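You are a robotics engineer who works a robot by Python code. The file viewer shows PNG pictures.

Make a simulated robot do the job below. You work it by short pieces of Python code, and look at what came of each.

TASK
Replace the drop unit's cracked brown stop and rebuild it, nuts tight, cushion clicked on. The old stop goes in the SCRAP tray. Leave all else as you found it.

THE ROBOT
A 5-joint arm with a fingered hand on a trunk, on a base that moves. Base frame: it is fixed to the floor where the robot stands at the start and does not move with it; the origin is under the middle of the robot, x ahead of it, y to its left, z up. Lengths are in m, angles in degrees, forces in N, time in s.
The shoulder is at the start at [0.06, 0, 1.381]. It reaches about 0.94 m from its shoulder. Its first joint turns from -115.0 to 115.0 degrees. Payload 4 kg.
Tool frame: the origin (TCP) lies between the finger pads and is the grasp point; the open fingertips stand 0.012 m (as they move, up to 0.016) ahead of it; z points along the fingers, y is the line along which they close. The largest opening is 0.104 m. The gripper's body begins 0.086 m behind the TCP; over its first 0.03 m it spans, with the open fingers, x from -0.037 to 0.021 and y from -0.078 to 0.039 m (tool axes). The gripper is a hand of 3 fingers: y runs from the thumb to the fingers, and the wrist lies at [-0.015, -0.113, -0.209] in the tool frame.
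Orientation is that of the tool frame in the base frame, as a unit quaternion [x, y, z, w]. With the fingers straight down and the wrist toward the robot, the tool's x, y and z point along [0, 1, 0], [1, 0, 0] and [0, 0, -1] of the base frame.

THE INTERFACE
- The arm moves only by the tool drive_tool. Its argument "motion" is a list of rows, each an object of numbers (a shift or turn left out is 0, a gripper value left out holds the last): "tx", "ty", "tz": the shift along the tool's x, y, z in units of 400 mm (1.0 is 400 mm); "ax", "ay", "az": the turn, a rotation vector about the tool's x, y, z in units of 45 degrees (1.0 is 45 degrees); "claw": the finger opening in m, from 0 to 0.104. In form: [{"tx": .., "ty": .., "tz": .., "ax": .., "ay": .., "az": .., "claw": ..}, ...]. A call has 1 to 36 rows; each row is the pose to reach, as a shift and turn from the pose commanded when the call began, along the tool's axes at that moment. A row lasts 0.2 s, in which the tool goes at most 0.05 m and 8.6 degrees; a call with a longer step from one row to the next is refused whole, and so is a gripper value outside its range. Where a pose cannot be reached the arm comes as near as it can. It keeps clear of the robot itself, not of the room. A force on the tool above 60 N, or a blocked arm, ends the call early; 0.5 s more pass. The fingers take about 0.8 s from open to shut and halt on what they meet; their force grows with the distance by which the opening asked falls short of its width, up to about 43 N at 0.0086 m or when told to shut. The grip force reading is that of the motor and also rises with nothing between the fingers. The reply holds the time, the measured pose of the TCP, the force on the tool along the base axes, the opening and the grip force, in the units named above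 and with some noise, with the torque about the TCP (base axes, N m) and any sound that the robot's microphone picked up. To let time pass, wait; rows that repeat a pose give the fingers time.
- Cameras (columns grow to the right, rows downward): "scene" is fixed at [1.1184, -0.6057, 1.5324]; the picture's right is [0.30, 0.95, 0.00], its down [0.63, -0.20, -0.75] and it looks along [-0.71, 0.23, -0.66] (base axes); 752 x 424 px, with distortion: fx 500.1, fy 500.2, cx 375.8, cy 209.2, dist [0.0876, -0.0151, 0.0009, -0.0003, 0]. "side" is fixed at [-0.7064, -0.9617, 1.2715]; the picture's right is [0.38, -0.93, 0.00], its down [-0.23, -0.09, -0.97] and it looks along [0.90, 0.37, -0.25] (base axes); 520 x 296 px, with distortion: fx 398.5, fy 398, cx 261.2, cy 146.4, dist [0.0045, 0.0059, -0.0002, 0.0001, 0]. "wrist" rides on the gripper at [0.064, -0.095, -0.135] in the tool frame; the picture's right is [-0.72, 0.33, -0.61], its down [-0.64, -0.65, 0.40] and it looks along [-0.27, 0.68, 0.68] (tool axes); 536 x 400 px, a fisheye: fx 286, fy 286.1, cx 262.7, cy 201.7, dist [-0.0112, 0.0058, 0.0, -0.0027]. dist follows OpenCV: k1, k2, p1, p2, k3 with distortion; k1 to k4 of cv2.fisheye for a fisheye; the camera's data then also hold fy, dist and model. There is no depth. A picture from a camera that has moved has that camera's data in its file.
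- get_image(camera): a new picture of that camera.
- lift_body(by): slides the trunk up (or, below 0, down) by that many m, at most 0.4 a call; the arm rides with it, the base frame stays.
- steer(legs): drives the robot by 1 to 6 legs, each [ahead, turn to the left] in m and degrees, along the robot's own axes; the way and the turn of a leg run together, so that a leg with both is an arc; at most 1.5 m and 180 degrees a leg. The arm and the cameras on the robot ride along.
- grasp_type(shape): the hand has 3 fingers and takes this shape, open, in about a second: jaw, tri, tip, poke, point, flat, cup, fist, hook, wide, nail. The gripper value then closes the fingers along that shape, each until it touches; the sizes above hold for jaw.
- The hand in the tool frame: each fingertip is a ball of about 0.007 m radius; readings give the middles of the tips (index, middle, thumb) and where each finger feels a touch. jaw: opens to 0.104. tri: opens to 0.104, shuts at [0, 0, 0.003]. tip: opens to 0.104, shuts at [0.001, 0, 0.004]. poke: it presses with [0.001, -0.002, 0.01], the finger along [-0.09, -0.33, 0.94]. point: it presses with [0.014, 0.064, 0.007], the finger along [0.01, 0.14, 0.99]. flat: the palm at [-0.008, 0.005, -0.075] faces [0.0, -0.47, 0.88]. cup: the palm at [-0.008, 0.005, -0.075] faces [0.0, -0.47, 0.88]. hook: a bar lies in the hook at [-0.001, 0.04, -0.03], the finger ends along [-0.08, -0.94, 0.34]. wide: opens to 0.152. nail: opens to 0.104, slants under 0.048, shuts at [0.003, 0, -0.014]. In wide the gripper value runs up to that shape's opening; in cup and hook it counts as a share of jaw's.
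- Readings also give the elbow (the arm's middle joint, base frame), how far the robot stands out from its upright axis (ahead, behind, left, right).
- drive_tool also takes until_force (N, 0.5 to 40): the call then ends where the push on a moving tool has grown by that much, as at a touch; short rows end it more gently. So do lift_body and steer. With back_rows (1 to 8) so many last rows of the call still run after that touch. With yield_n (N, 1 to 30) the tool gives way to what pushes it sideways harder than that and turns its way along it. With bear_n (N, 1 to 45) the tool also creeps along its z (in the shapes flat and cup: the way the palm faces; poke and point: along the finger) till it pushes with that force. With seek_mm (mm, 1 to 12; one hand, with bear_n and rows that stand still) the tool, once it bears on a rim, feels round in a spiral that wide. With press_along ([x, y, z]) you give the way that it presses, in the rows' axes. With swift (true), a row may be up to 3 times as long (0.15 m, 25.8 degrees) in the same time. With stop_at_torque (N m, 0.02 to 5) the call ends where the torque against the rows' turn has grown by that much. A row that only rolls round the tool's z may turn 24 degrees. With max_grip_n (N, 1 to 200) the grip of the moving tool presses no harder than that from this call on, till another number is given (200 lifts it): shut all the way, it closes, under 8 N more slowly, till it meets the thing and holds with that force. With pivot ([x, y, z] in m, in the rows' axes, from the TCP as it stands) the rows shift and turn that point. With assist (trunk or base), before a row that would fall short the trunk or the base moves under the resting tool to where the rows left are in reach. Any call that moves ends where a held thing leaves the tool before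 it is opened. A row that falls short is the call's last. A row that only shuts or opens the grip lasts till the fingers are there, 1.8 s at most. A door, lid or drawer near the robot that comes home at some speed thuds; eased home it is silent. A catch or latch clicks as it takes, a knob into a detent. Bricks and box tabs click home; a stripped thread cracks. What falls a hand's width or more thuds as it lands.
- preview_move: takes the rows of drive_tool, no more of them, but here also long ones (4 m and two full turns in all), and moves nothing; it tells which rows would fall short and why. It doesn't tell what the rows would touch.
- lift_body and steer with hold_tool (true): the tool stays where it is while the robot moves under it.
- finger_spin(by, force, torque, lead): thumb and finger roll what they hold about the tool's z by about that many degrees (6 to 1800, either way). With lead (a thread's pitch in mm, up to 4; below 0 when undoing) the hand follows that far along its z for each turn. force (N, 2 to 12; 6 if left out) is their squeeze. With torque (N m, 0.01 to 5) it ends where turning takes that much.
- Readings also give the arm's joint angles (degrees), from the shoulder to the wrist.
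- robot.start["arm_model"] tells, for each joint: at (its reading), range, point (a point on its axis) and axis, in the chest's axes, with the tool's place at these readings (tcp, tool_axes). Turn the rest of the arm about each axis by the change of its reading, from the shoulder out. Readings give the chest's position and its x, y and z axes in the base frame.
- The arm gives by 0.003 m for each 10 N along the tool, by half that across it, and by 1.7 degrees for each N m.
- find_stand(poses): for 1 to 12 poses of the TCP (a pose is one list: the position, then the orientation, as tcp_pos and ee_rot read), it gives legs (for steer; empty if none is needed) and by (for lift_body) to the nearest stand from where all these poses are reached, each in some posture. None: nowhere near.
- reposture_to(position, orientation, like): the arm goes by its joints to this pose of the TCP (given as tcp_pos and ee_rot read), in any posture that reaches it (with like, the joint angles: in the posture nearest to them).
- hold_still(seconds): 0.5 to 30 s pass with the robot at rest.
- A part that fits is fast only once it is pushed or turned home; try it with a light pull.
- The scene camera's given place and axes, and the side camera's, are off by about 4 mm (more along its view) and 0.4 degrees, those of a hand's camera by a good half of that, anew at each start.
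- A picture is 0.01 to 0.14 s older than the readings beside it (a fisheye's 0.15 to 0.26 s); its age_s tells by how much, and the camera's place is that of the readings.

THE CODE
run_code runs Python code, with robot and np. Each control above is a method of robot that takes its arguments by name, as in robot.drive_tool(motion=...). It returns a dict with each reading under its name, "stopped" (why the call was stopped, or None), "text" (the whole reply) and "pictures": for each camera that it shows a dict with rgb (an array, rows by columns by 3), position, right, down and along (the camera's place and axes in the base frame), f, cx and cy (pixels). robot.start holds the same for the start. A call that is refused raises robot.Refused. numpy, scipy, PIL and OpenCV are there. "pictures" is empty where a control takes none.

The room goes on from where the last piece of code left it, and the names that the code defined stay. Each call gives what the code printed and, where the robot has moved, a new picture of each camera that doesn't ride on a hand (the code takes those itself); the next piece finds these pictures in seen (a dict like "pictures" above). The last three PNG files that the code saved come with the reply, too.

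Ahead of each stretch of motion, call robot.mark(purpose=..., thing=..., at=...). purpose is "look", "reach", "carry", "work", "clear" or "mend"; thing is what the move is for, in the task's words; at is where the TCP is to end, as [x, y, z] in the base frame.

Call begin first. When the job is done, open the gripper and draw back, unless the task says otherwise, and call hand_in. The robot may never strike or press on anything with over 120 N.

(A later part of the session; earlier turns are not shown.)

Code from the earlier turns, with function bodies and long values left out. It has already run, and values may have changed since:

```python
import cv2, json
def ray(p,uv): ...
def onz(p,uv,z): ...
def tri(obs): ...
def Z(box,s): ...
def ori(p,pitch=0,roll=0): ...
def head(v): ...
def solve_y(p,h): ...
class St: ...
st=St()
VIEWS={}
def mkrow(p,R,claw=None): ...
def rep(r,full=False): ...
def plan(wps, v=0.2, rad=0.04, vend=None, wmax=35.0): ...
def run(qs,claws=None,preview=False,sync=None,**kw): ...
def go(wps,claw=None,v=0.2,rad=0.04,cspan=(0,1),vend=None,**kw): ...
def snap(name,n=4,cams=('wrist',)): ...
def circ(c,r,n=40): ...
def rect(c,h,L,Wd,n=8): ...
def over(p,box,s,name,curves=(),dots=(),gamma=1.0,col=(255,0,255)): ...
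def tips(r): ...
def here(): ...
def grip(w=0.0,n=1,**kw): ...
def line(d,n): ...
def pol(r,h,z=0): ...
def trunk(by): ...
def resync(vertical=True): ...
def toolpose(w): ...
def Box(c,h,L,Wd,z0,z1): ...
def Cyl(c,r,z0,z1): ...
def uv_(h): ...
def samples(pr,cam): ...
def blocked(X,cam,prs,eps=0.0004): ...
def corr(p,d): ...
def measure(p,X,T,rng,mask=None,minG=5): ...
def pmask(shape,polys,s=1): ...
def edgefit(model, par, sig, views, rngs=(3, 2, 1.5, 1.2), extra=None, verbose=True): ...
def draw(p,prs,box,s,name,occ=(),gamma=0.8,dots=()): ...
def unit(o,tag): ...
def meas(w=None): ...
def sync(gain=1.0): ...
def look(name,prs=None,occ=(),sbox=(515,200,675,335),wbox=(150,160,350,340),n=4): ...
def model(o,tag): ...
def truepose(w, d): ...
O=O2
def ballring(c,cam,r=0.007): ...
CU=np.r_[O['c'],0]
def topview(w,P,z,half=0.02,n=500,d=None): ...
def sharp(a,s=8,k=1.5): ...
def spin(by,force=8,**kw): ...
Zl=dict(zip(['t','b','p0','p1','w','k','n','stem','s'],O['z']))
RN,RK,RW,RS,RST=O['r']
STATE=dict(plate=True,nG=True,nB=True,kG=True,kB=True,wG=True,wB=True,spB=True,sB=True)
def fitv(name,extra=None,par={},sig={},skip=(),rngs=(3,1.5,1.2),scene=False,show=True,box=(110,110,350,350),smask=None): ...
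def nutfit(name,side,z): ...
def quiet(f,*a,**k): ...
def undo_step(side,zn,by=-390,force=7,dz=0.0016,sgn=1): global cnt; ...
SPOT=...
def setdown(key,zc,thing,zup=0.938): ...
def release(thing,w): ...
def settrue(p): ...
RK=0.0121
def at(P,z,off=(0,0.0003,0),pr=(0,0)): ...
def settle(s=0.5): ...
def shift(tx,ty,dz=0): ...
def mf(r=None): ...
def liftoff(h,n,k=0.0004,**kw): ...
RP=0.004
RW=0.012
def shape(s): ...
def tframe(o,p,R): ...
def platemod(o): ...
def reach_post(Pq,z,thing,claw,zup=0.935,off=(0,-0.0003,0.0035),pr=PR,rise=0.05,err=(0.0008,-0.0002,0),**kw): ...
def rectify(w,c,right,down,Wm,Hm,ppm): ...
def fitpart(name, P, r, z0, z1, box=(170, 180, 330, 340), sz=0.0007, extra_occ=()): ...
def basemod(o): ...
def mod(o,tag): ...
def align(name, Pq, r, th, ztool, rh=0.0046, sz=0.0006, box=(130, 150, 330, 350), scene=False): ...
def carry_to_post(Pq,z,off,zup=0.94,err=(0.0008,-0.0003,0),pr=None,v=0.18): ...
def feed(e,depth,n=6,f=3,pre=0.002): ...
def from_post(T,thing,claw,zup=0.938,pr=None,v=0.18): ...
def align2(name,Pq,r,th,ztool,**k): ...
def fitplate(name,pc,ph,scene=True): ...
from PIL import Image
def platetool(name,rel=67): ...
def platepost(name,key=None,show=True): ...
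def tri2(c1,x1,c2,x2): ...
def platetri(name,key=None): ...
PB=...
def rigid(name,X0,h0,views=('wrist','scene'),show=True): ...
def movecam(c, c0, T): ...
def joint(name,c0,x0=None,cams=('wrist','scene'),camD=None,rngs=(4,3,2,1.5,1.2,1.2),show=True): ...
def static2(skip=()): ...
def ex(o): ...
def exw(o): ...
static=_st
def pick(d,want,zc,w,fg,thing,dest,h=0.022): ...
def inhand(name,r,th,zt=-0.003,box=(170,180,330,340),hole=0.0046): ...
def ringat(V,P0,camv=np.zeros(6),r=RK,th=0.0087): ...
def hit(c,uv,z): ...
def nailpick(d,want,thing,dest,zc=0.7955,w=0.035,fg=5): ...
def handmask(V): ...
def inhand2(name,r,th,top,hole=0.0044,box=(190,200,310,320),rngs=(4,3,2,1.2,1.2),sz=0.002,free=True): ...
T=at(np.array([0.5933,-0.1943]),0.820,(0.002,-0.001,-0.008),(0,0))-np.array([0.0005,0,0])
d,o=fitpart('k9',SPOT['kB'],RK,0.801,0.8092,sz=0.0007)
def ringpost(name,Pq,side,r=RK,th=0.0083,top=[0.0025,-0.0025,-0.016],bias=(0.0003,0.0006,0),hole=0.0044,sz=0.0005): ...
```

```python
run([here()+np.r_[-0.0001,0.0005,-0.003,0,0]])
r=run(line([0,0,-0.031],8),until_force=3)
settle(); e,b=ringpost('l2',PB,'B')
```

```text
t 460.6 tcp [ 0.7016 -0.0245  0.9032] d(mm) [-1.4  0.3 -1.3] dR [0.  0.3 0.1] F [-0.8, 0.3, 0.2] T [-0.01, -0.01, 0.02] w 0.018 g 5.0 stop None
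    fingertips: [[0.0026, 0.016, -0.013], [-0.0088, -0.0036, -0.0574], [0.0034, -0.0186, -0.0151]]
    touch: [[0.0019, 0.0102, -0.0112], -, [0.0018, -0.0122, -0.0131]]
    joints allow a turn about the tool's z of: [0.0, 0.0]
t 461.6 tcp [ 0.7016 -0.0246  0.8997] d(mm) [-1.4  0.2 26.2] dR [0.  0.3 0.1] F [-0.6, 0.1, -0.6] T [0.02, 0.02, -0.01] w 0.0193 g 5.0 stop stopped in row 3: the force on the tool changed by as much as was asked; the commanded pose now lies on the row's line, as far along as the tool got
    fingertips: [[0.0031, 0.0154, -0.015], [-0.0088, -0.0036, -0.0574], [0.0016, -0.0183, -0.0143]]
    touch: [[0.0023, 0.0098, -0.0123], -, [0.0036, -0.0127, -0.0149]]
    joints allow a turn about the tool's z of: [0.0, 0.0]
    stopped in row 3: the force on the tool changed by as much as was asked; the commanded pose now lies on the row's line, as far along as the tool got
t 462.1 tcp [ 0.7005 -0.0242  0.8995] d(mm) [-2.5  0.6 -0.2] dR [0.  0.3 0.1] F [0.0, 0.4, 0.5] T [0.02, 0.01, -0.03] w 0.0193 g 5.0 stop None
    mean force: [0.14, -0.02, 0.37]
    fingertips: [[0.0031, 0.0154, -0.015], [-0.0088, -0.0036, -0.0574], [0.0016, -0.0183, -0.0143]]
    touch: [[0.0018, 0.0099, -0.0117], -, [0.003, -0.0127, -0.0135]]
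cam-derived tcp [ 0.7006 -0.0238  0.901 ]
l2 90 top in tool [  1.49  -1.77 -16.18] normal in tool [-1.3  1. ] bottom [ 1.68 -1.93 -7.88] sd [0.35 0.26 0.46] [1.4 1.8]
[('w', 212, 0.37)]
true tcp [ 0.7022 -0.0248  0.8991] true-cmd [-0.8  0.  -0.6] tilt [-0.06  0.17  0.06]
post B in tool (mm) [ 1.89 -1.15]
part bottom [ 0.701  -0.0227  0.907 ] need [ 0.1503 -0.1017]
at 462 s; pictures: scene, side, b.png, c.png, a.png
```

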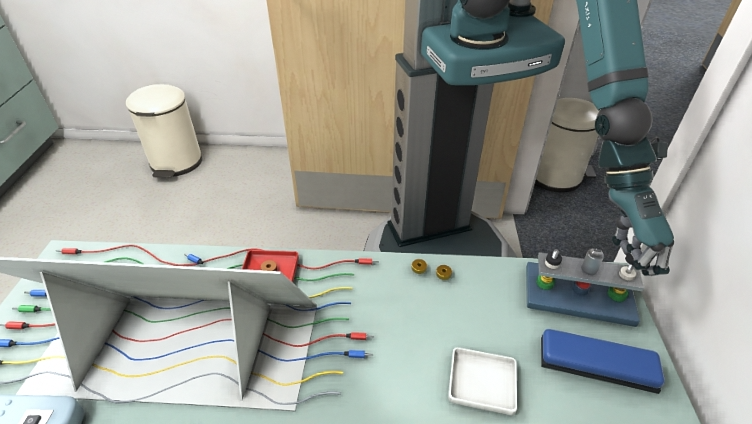

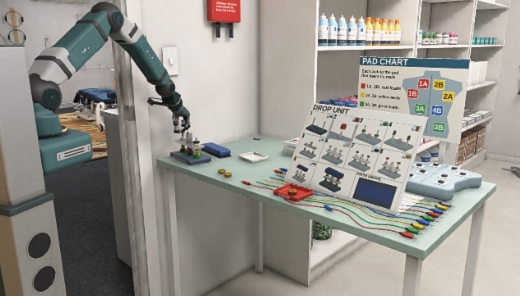

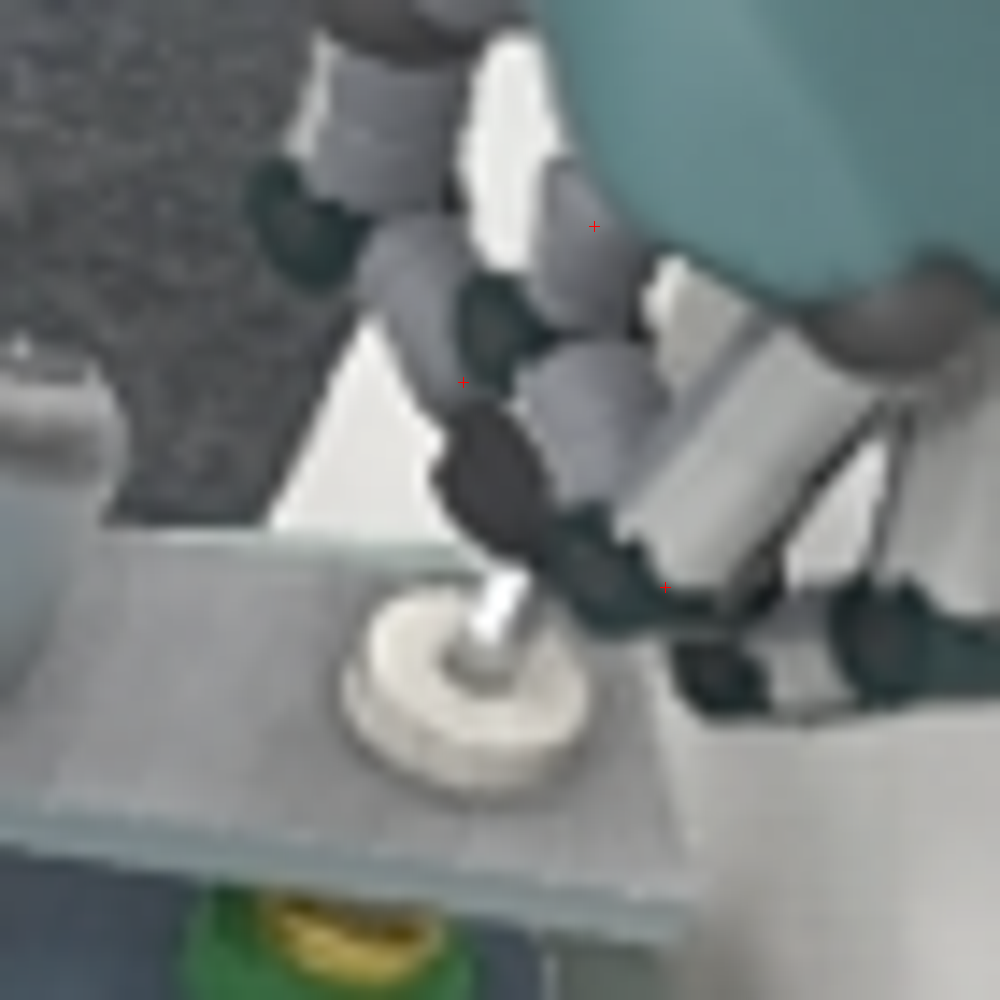

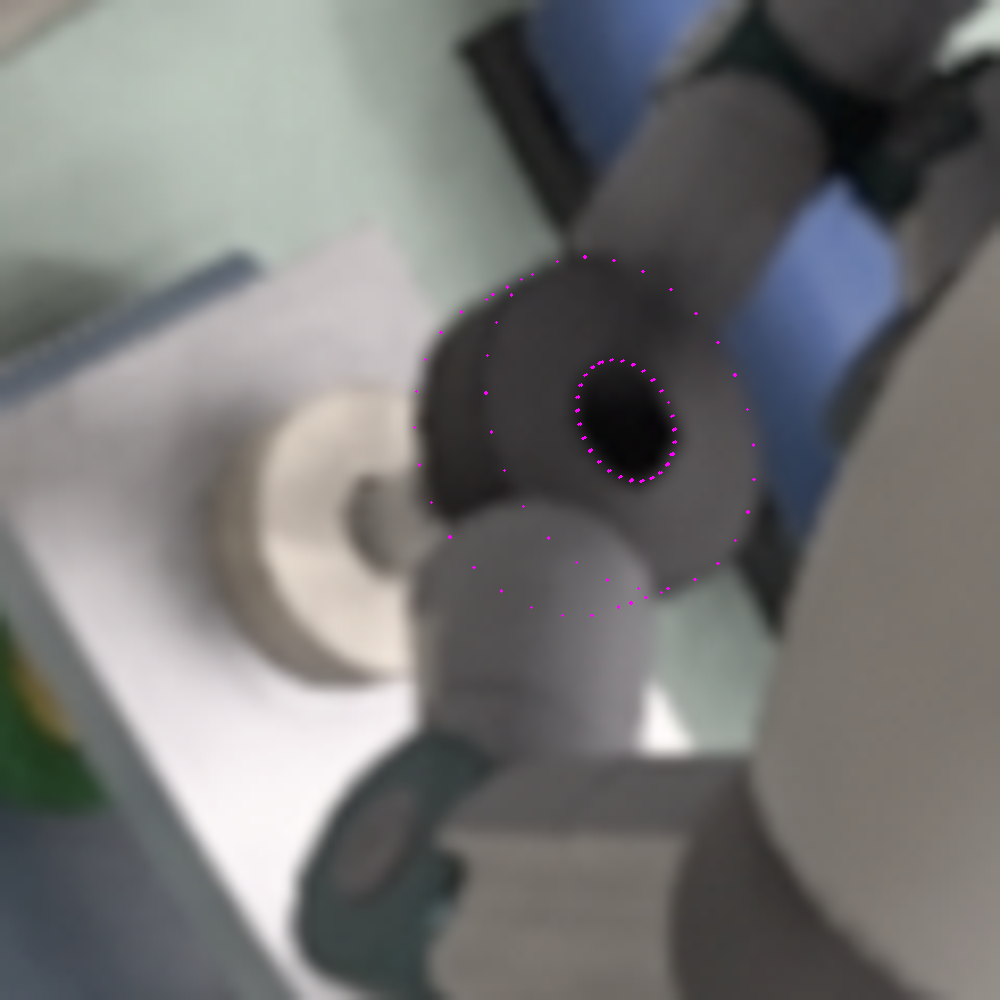

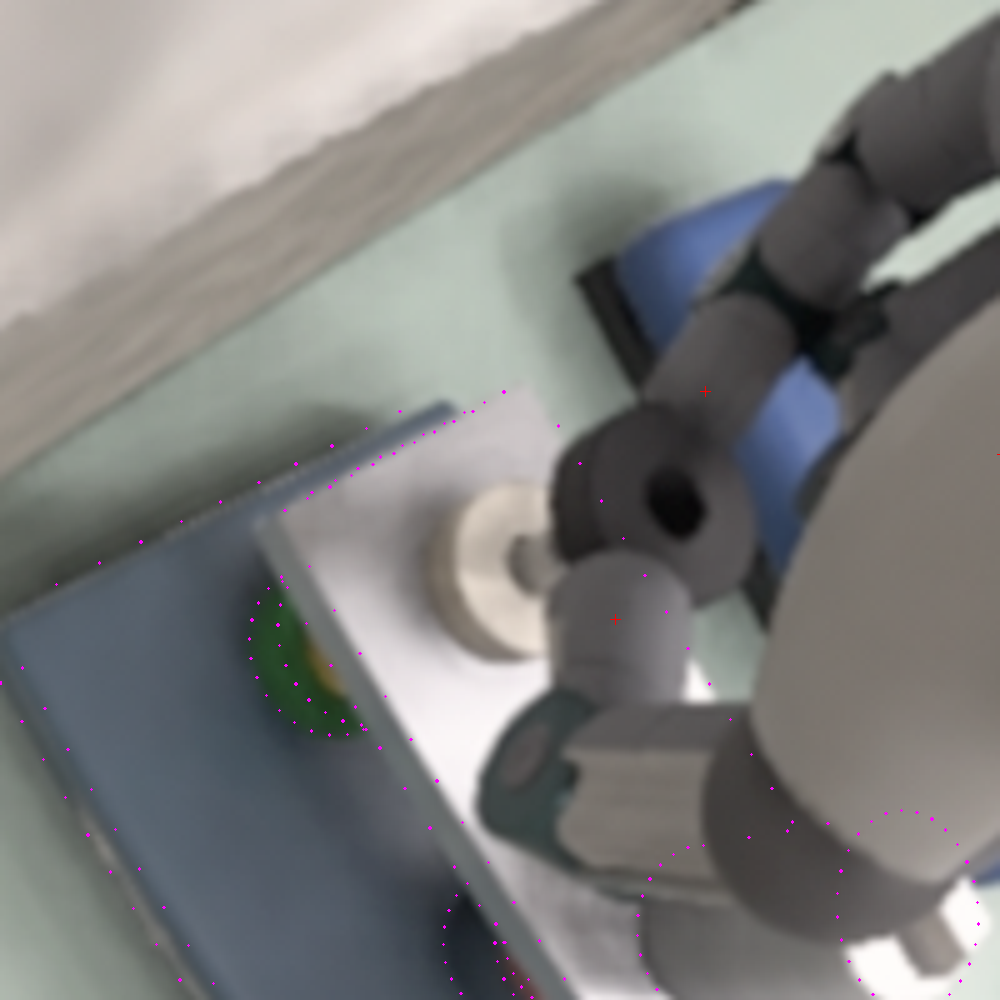

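```python
r=run([here()+np.r_[0.0001,-0.0002,-z,0,0] for z in (0.002,0.004,0.006,0.008,0.011,0.014,0.018,0.022,0.025,0.027)],until_force=4)
settle(); e,b=ringpost('l3',PB,'B')
```

```text
t 463.4 tcp [ 0.7009 -0.024   0.9001] d(mm) [-2.2  1.  27.4] dR [0.  0.3 0.2] F [1.1, 0.7, 0.6] T [-0.05, 0.01, -0.01] w 0.0193 g 5.1 stop stopped in row 4: the force on the tool changed by as much as was asked; the commanded pose now lies on the row's line, as far along as the tool got
    fingertips: [[0.0034, 0.015, -0.016], [-0.0088, -0.0036, -0.0574], [0.0016, -0.0183, -0.0143]]
    touch: [[0.0024, 0.0106, -0.0135], -, [0.0018, -0.0131, -0.0151]]
    joints allow a turn about the tool's z of: [0.0, 0.0]
    stopped in row 4: the force on the tool changed by as much as was asked; the commanded pose now lies on the row's line, as far along as the tool got
t 463.9 tcp [ 0.701  -0.024   0.9001] d(mm) [-2.1  1.   0. ] dR [0.  0.3 0.2] F [-0.2, -0.2, -0.3] T [-0.02, -0.03, -0.04] w 0.0193 g 4.9 stop None
    mean force: [0.32, -0.23, 0.12]
    fingertips: [[0.0034, 0.015, -0.016], [-0.0088, -0.0036, -0.0574], [0.0016, -0.0183, -0.0143]]
    touch: [[0.0023, 0.0098, -0.0133], -, [0.0024, -0.0132, -0.0155]]
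cam-derived tcp [ 0.7007 -0.0238  0.8997]
l3 85 top in tool [  1.44  -1.4  -16.16] normal in tool [ 4.1 -5.7] bottom [ 0.85 -0.57 -7.93] sd [0.35 0.27 0.46] [1.8 2.1]
[('w', 211, 0.34)]
true tcp [ 0.7025 -0.0247  0.8979] true-cmd [-0.6  0.3 -2.2] tilt [-0.07  0.26  0.07]
post B in tool (mm) [ 1.8  -1.44]
part bottom [ 0.7026 -0.0235  0.9058] need [-1.4605  0.7316]
at 464 s; pictures: scene, side, b.png, c.png, a.png
```

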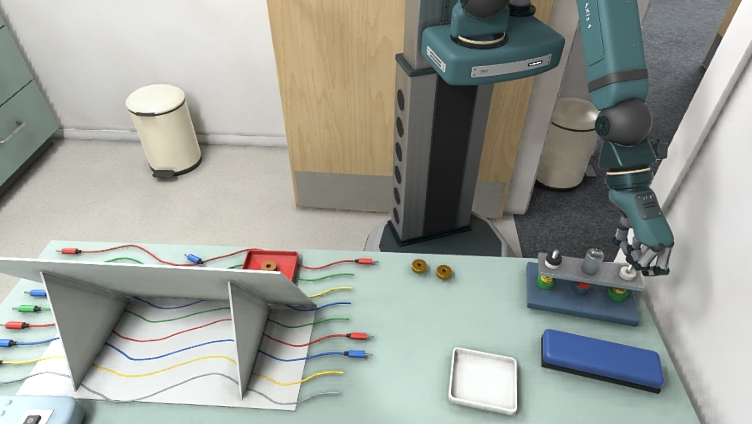

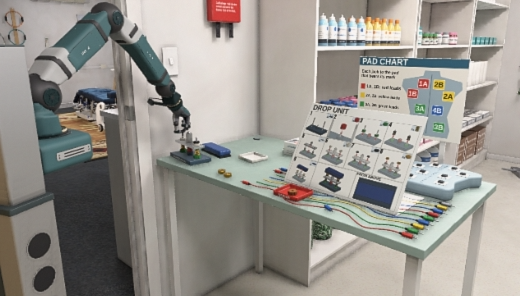

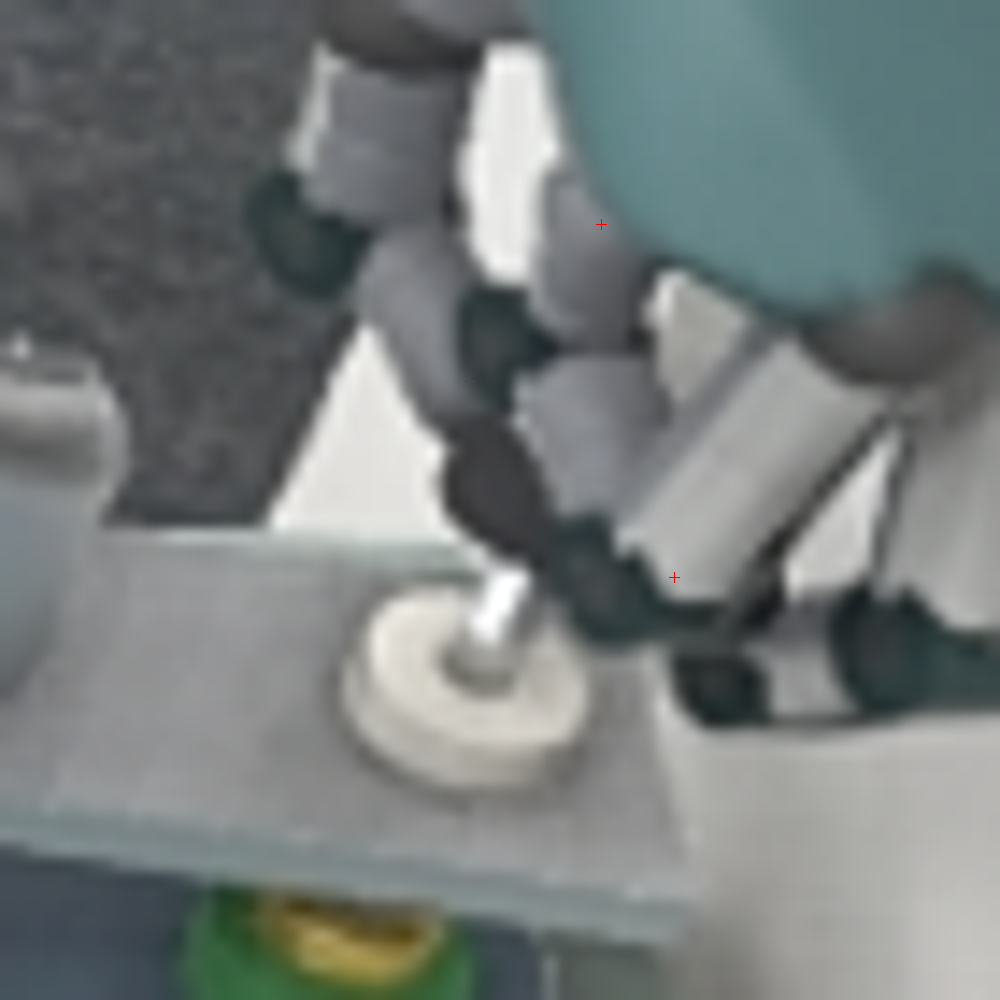

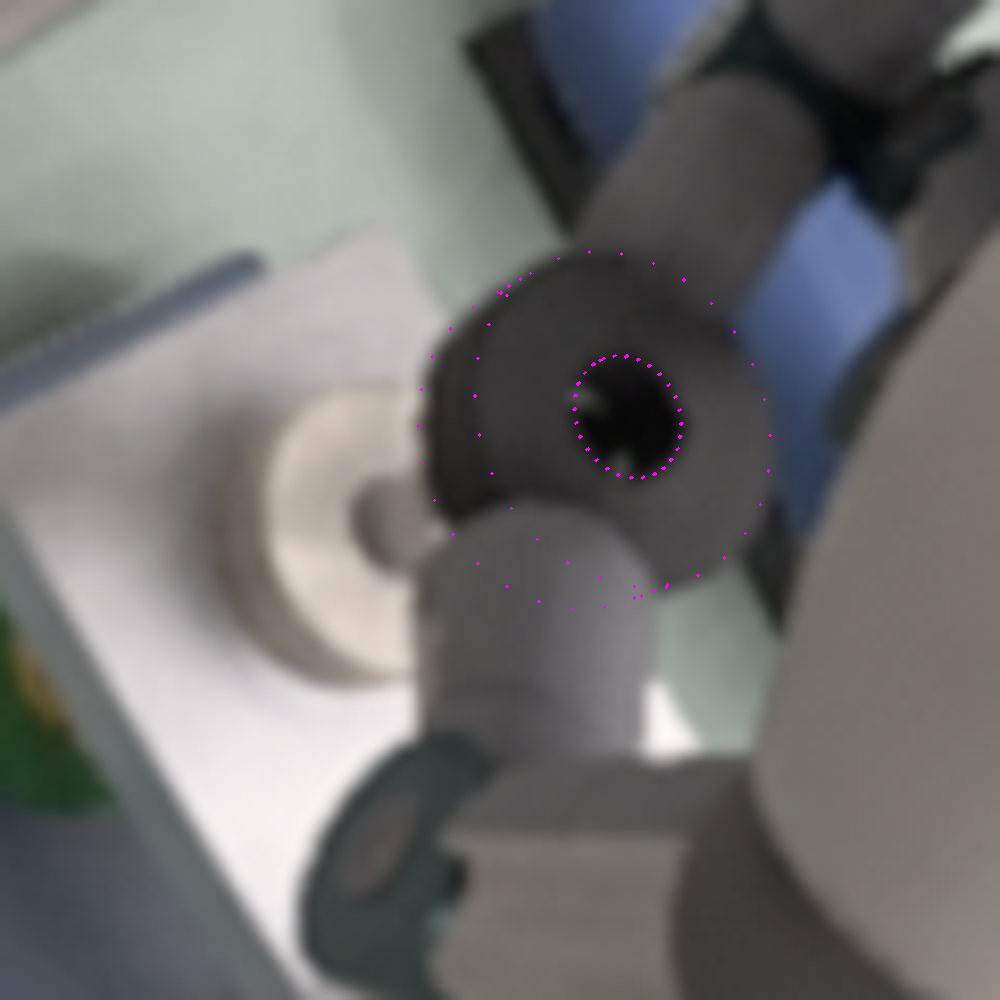

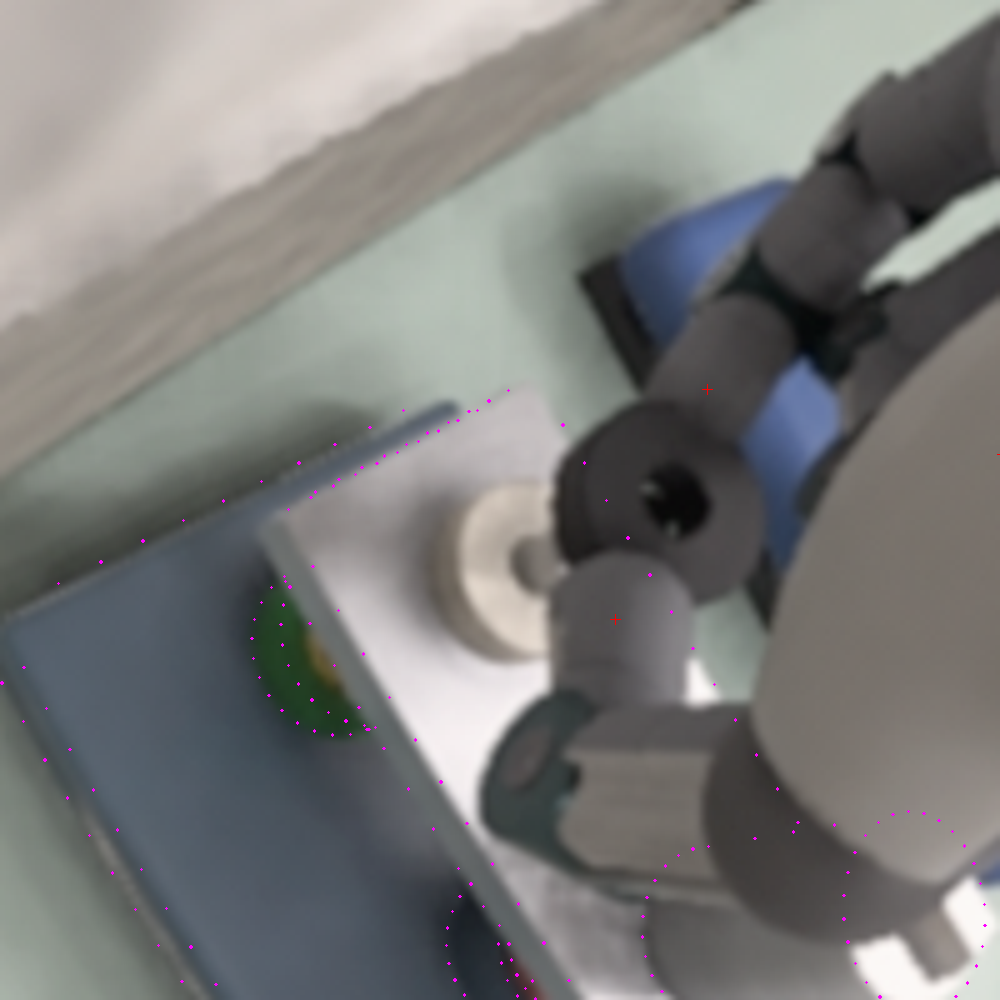

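```python
def fitB(name,show=True):
    V=VIEWS[name]; w=V['wrist']; s=V['scene']; p0,o0=static(('plate','wB','wG','kG','nB','nG'))
    p,R=toolpose(w); c=p+R.apply([0.0015,-0.0015,-0.016]); oc=[Cyl(c,RK+0.0008,c[2]-0.009,c[2]+0.001)]
    def mod(o,t):
        return p0+[Box(o['pc'],o['ph'],*O['plate'],Zl['p0']+o['dz'],Zl['p1']+o['dz']),Cyl(o['pc'],RST,Zl['p1'],Zl['stem']+o['dz']),Cyl(o['cb'],o['rw'],Zl['p1']+o['dz'],o['zb']),Cyl(PB,RP,o['zb'],0.8845+0.012)],o0+oc+[Cyl(PB,RP,0.89,0.9075)]
    sm=np.zeros((424,752),np.uint8); cv2.fillPoly(sm,[np.array([(610,200),(700,200),(700,285),(643,277),(634,268),(626,262),(610,246)],np.int32)],1)
    o=edgefit(mod,dict(pc=CU[:2]+[-0.0003,0],ph=60.2,dz=0.,cb=PB[:2],rw=RW,zb=0.8838,camW=O['camW'],camS=O['camS'],camv=np.zeros(6)),dict(pc=.001,ph=.7,dz=.0004,cb=.0005,rw=.0003,zb=.0004,camv=np.r_[[.0012]*3,[.0015]*3]),[(w,['camW','camv'],handmask(V),'w'),(s,['camS'],sm,'s')],rngs=(3,1.5,1.2,1.2),verbose=show)
    p,R=truepose(w,o['camv']); V['true']=(p,R); d=R.inv().apply(np.r_[PB[:2],0.906]-p); print(name,'true',p,'post in tool',(d*1000).round(2))
    cw=corr(w,O['camW']+o['camv'])
    if show:
        draw(cw,mod(o,0)[0]+[Cyl(PB,RP,0.8838,0.9035),Cyl(PB,0.003,0.9073,0.9075)],(190,200,310,320),1000/120,'a.png')
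    return o
for k in('l1','l2','l3'): o=fitB(k,k=='l3')
V=VIEWS['l3']; p,R=V['true']
ex=[Cyl(PB,RK,0.9065,0.9148),Cyl(PB,RP,0.8838,0.9035)]
ims=[]
for k in('l2','l3'):
    draw(corr(VIEWS[k]['scene'],O['camS']),ex,(615,245,650,280),25,'b.png'); ims.append(np.array(Image.open('b.png')))
Image.fromarray(np.hstack(ims)).save('b.png')
im=np.clip(VIEWS['l3']['wrist']['rgb'].astype(float)[228:272,240:288]*2.6,0,255).astype(np.uint8); im2=np.clip(VIEWS['l2']['wrist']['rgb'].astype(float)[228:272,240:288]*2.6,0,255).astype(np.uint8)
Image.fromarray(cv2.resize(np.hstack([im2,im]),None,fx=16,fy=16,interpolation=cv2.INTER_CUBIC)).save('c.png')
```

```text
l1 true [ 0.7023 -0.0246  0.9071] post in tool [ 1.68 -1.29  1.11]
l2 true [ 0.7018 -0.0236  0.9001] post in tool [ 0.79 -0.72 -5.94]
[('w', 185, 0.28), ('s', 398, 0.3)]
pc [ 0.6715 -0.0739] +- [0.0001 0.0002]
ph 60.50657071024259 +- [0.1502]
dz 0.00029264126033569376 +- [0.0002]
cb [ 0.701  -0.0229] +- [0.0002 0.0002]
rw 0.011643443970326574 +- [0.0001]
zb 0.8838389330528705 +- [0.0002]
l3 true [ 0.7019 -0.0235  0.8993] post in tool [ 0.67 -0.85 -6.73]
at 464 s; pictures: a.png, b.png, c.png
```

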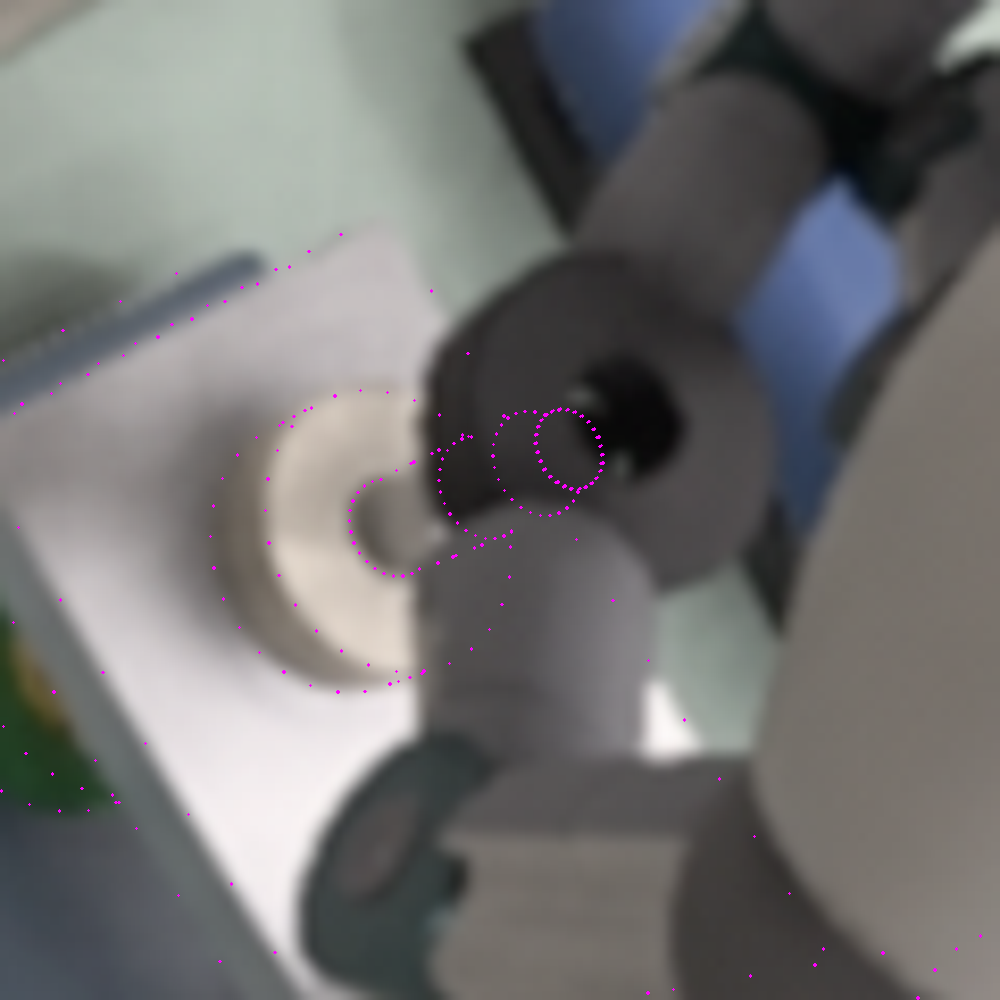

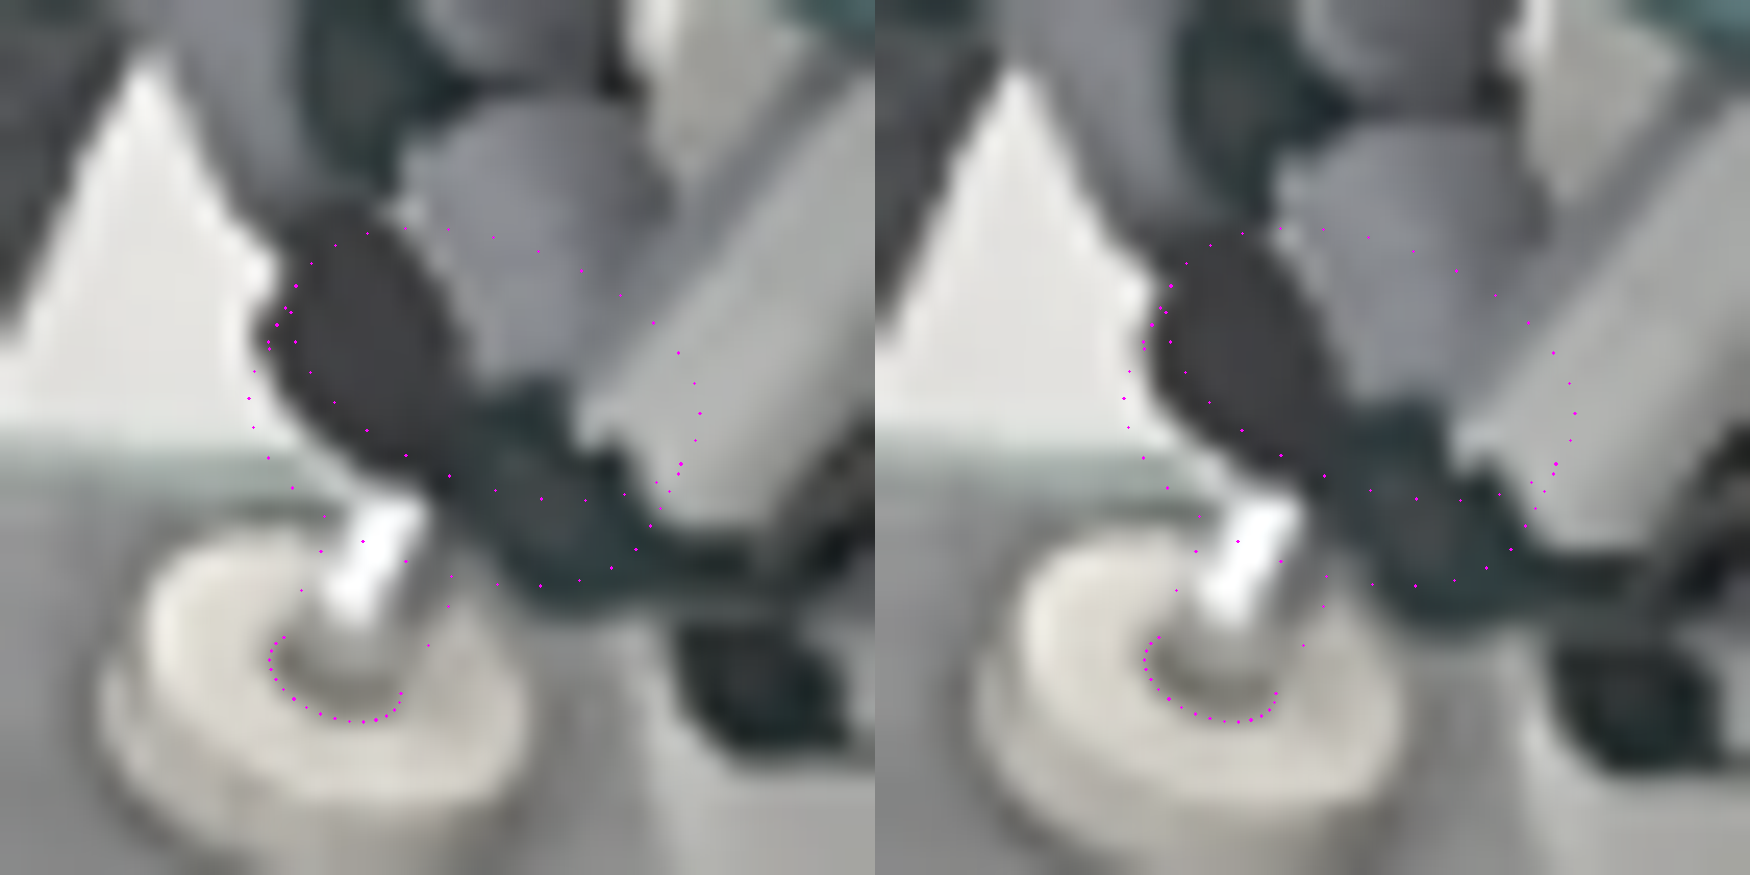

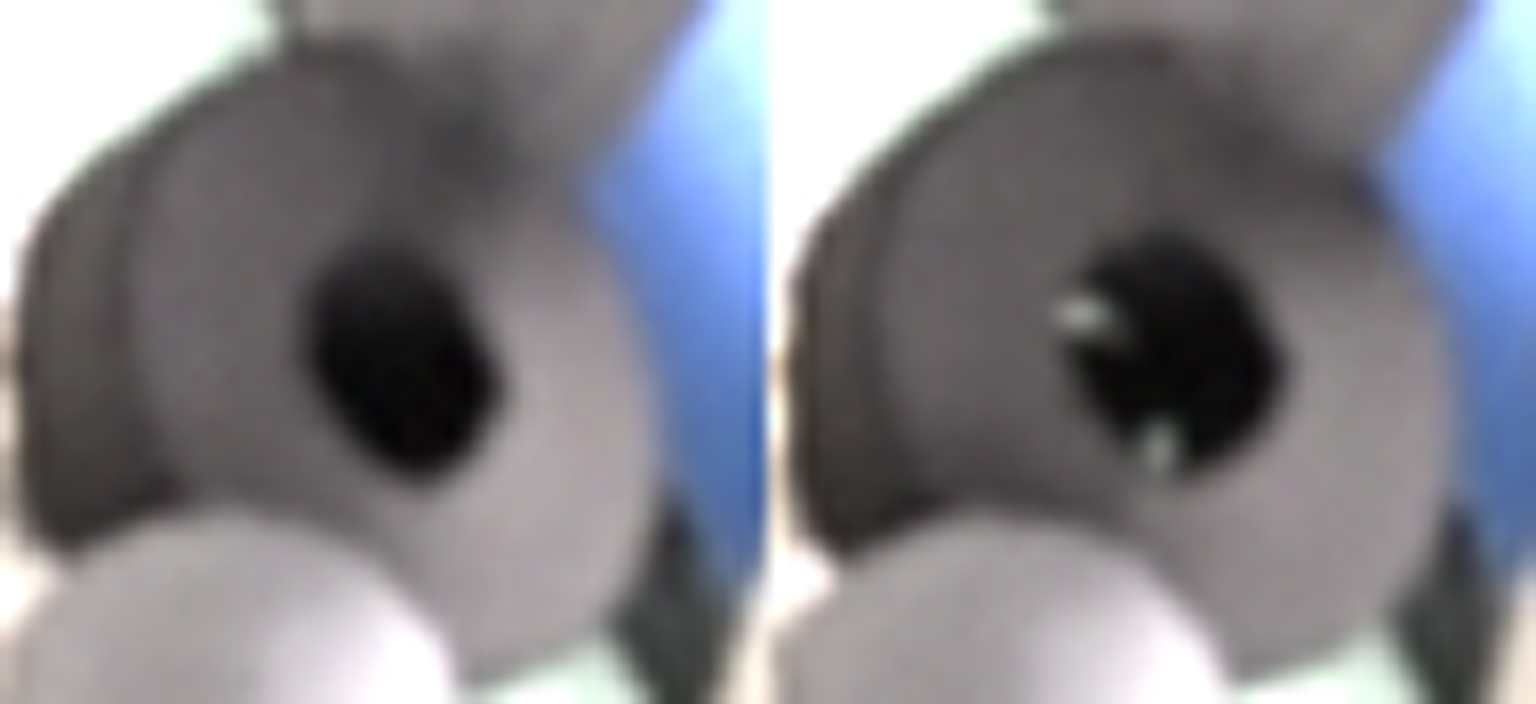

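```python
run([shift(-0.0010,0.0008,0.0003)])
r=run([here()+np.r_[0,0,-z,0,0] for z in (0.002,0.004,0.006,0.008,0.011,0.014,0.018,0.022,0.025,0.027)],until_force=3.5)
settle(); snap('l4',4,cams=('wrist','scene','side'))
t,nt=inhand2('l4',RK,0.0083,[0.0015,-0.0015,-0.016],sz=0.0005); import shutil; shutil.copy('a.png','c.png'); o=fitB('l4')
```

```text
t 464.4 tcp [ 0.7023 -0.0261  0.9004] d(mm) [-1.6 -0.   0. ] dR [-0.2  0.3  0.3] F [-1.1, -0.2, 0.0] T [-0.01, -0.01, -0.02] w 0.0193 g 4.8 stop None
    fingertips: [[0.0034, 0.015, -0.016], [-0.0088, -0.0036, -0.0574], [0.0016, -0.0183, -0.0143]]
    touch: [[0.0019, 0.01, -0.013], -, [0.0021, -0.0134, -0.0151]]
    joints allow a turn about the tool's z of: [0.0, 0.0]
t 467.0 tcp [ 0.7029 -0.0252  0.8765] d(mm) [-1.   0.9  3.1] dR [0.  0.3 0.3] F [-0.7, -0.2, 1.4] T [0.02, 0.0, 0.03] w 0.0152 g 5.0 stop stopped in row 10: the force on the tool changed by as much as was asked; the commanded pose now lies on the row's line, as far along as the tool got
    fingertips: [[0.0033, 0.0141, -0.0139], [-0.0088, -0.0036, -0.0574], [0.0031, -0.0156, -0.0149]]
    touch: [[0.0035, 0.0095, -0.0112], -, [0.0022, -0.0123, -0.0132]]
    joints allow a turn about the tool's z of: [0.0, 0.0]
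    stopped in row 10: the force on the tool changed by as much as was asked; the commanded pose now lies on the row's line, as far along as the tool got
t 467.5 tcp [ 0.7028 -0.0253  0.8766] d(mm) [-1.1  0.8  0.1] dR [0.  0.3 0.3] F [0.2, -0.6, 1.9] T [-0.02, -0.05, 0.0] w 0.0151 g 5.1 stop None
    mean force: [-0.1, -0.08, 1.53]
    fingertips: [[0.0033, 0.0141, -0.0139], [-0.0088, -0.0036, -0.0574], [0.0018, -0.0156, -0.0147]]
    touch: [[0.0039, 0.0098, -0.012], -, [0.0018, -0.0114, -0.0138]]
l4 61 top in tool [  1.04  -0.6  -16.04] normal in tool [ 6.2 -2.3] bottom [ 0.13 -0.27 -7.79] sd [0.37 0.29 0.47] [2.1 2.9]
[('w', 160, 0.25), ('s', 316, 0.32)]
pc [ 0.6715 -0.0737] +- [0.0001 0.0002]
ph 60.4974083246358 +- [0.1744]
dz 0.0004694066249852477 +- [0.0002]
cb [ 0.7011 -0.0228] +- [0.0003 0.0003]
rw 0.01175379327741748 +- [0.0002]
zb 0.8839192603131868 +- [0.0004]
l4 true [ 0.7031 -0.0245  0.8755] post in tool [  1.5   -2.08 -30.48]
at 468 s; pictures: scene, side, c.png, a.png
```

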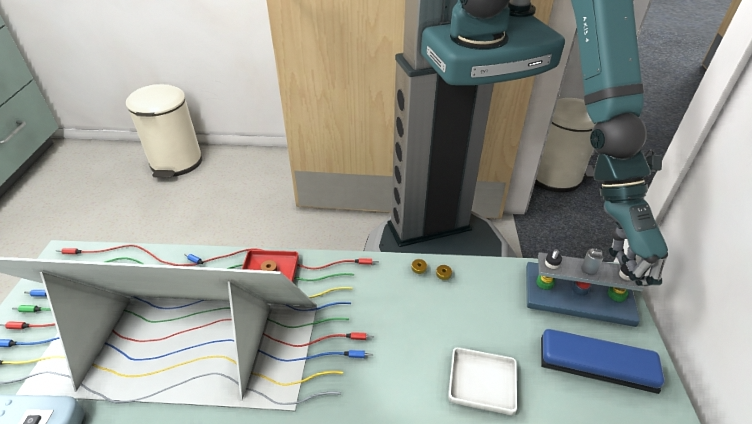

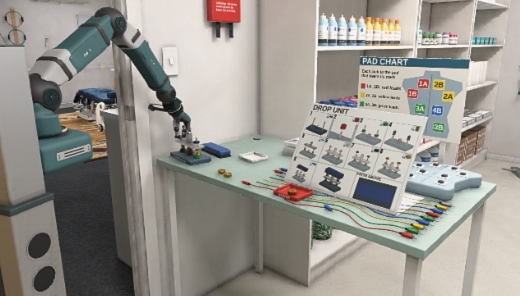

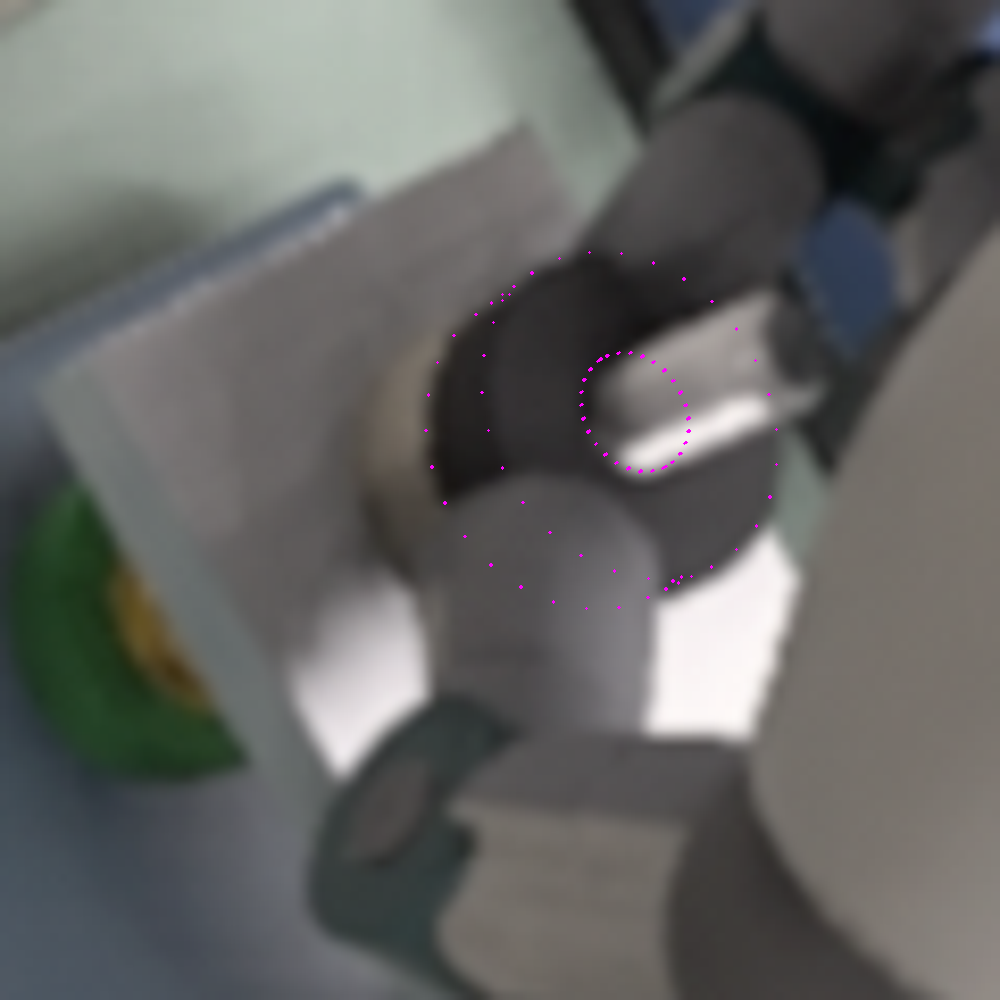

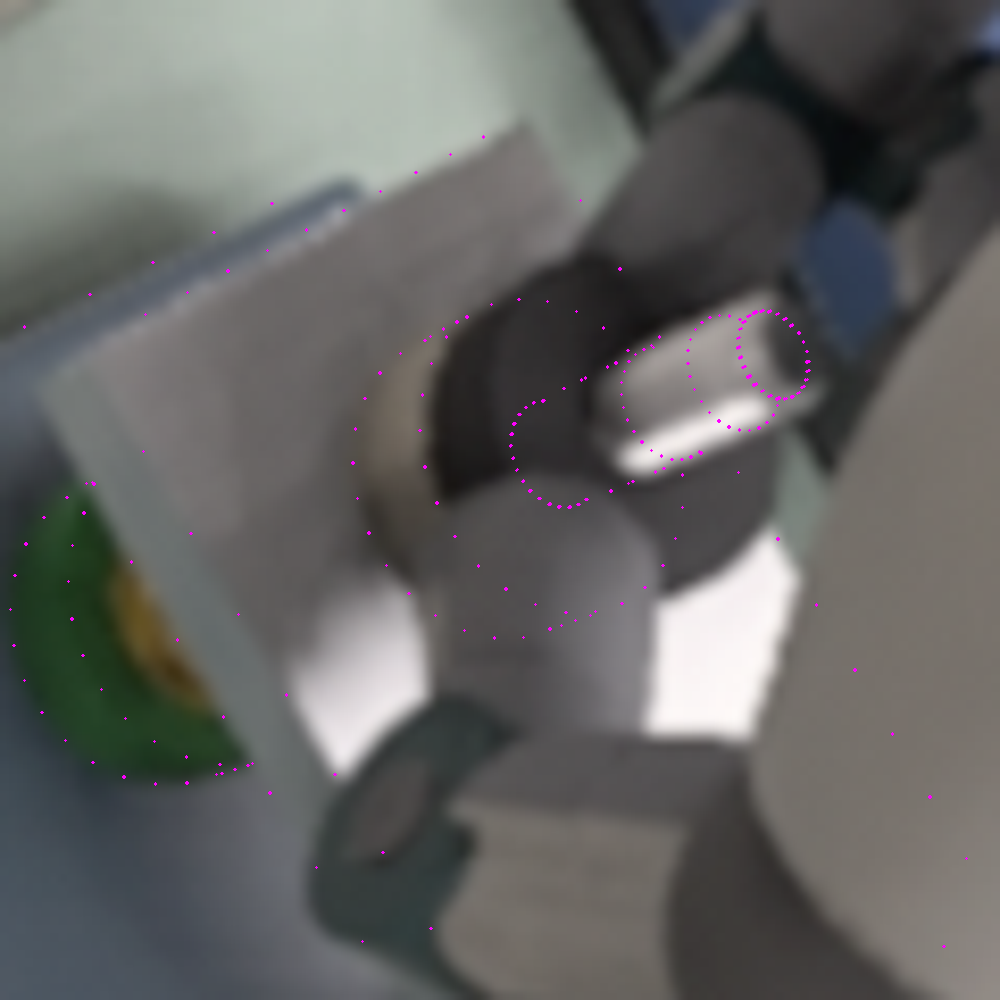

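```python
release('black ring',0.035); STATE['kB']=True
T=at(np.array([0.5535,-0.2842]),0.85,(0,0.0003,0),(0,0))+np.array([0.0008,0,0])
from_post(T,'nut',0.046,zup=0.936)
robot.mark(purpose='reach',thing='nut',at=[T[0],T[1],0.813])
shape('tip')
go([np.r_[T[:2],0.829]],claw=0.042,v=0.06)
settle(); snap('m0',4,cams=('wrist','scene','side'))
d,o=fitpart('m0',SPOT['nB'],RN,0.801,0.813,sz=0.0007)
draw(corr(VIEWS['m0']['scene'],O['camS']),[],(515,200,675,335),1000/160,'b.png')
```

```text
t 468.5 tcp [ 0.7028 -0.0256  0.876 ] d(mm) [-1.1  0.5 -0.5] dR [0.  0.3 0.3] F [-0.7, 0.2, -0.2] T [0.0, 0.03, 0.01] w 0.0365 g 0.0 stop None
    mean force: [-0.02, -0.01, 0.74]
    fingertips: [[0.0023, 0.0248, -0.0141], [-0.0086, -0.0039, -0.0497], [0.001, -0.0259, -0.0148]]
    joints allow a turn about the tool's z of: [0.0, 0.0]
t 471.8 tcp [ 0.5531 -0.2841  0.8485] d(mm) [-0.9 -0.1 -1.5] dR [-0.1  0.1  0.2] F [1.0, 0.7, 0.4] T [-0.01, 0.02, 0.01] w 0.0443 g 0.1 stop None
    fingertips: [[0.0007, 0.0297, -0.0134], [-0.0088, -0.004, -0.0477], [-0.0005, -0.0304, -0.014]]
    joints allow a turn about the tool's z of: [0.0, 0.0]
t 472.7 tcp [ 0.5532 -0.2838  0.8498] d(mm) [-0.8  0.2 -0.2] dR [-0.2  0.   0.2] F [-0.1, 0.1, -0.5] T [0.01, 0.01, 0.02] w 0.0983 g 0.1 stop None
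    fingertips: [[-0.0001, 0.0591, 0.0016], [-0.0088, -0.004, -0.0477], [0.0016, -0.0586, 0.0022]]
t 473.8 tcp [ 0.5538 -0.2831  0.8286] d(mm) [-0.2  0.9 -0.4] dR [-0.2  0.   0.1] F [-0.7, 0.0, -0.2] T [-0.01, -0.02, 0.01] w 0.0531 g 0.0 stop None
    fingertips: [[-0.0001, 0.0297, 0.0047], [-0.0088, -0.004, -0.0477], [0.0002, -0.0349, 0.0027]]
    joints allow a turn about the tool's z of: [0.0, 0.0]
t 474.4 tcp [ 0.5535 -0.2834  0.8289] d(mm) [-0.5  0.6 -0.1] dR [-0.2  0.   0.1] F [0.1, 0.6, 0.5] T [-0.01, -0.01, 0.01] w 0.0418 g 0.0 stop None
    mean force: [-0.09, 0.16, -0.06]
    fingertips: [[0.0, 0.0259, 0.0041], [-0.0101, -0.0038, -0.0472], [0.0, -0.0301, 0.0034]]
[('w', 25, 0.2)]
c [ 0.5536 -0.2877] +- [0.0003 0.0005]
dz 0.00015796866948928205 +- [0.0006]
cam tcp [ 0.5536 -0.2844  0.8297] part in tool (mm) [-2.82  1.74]
at 474 s; pictures: scene, side, a.png, b.png
```

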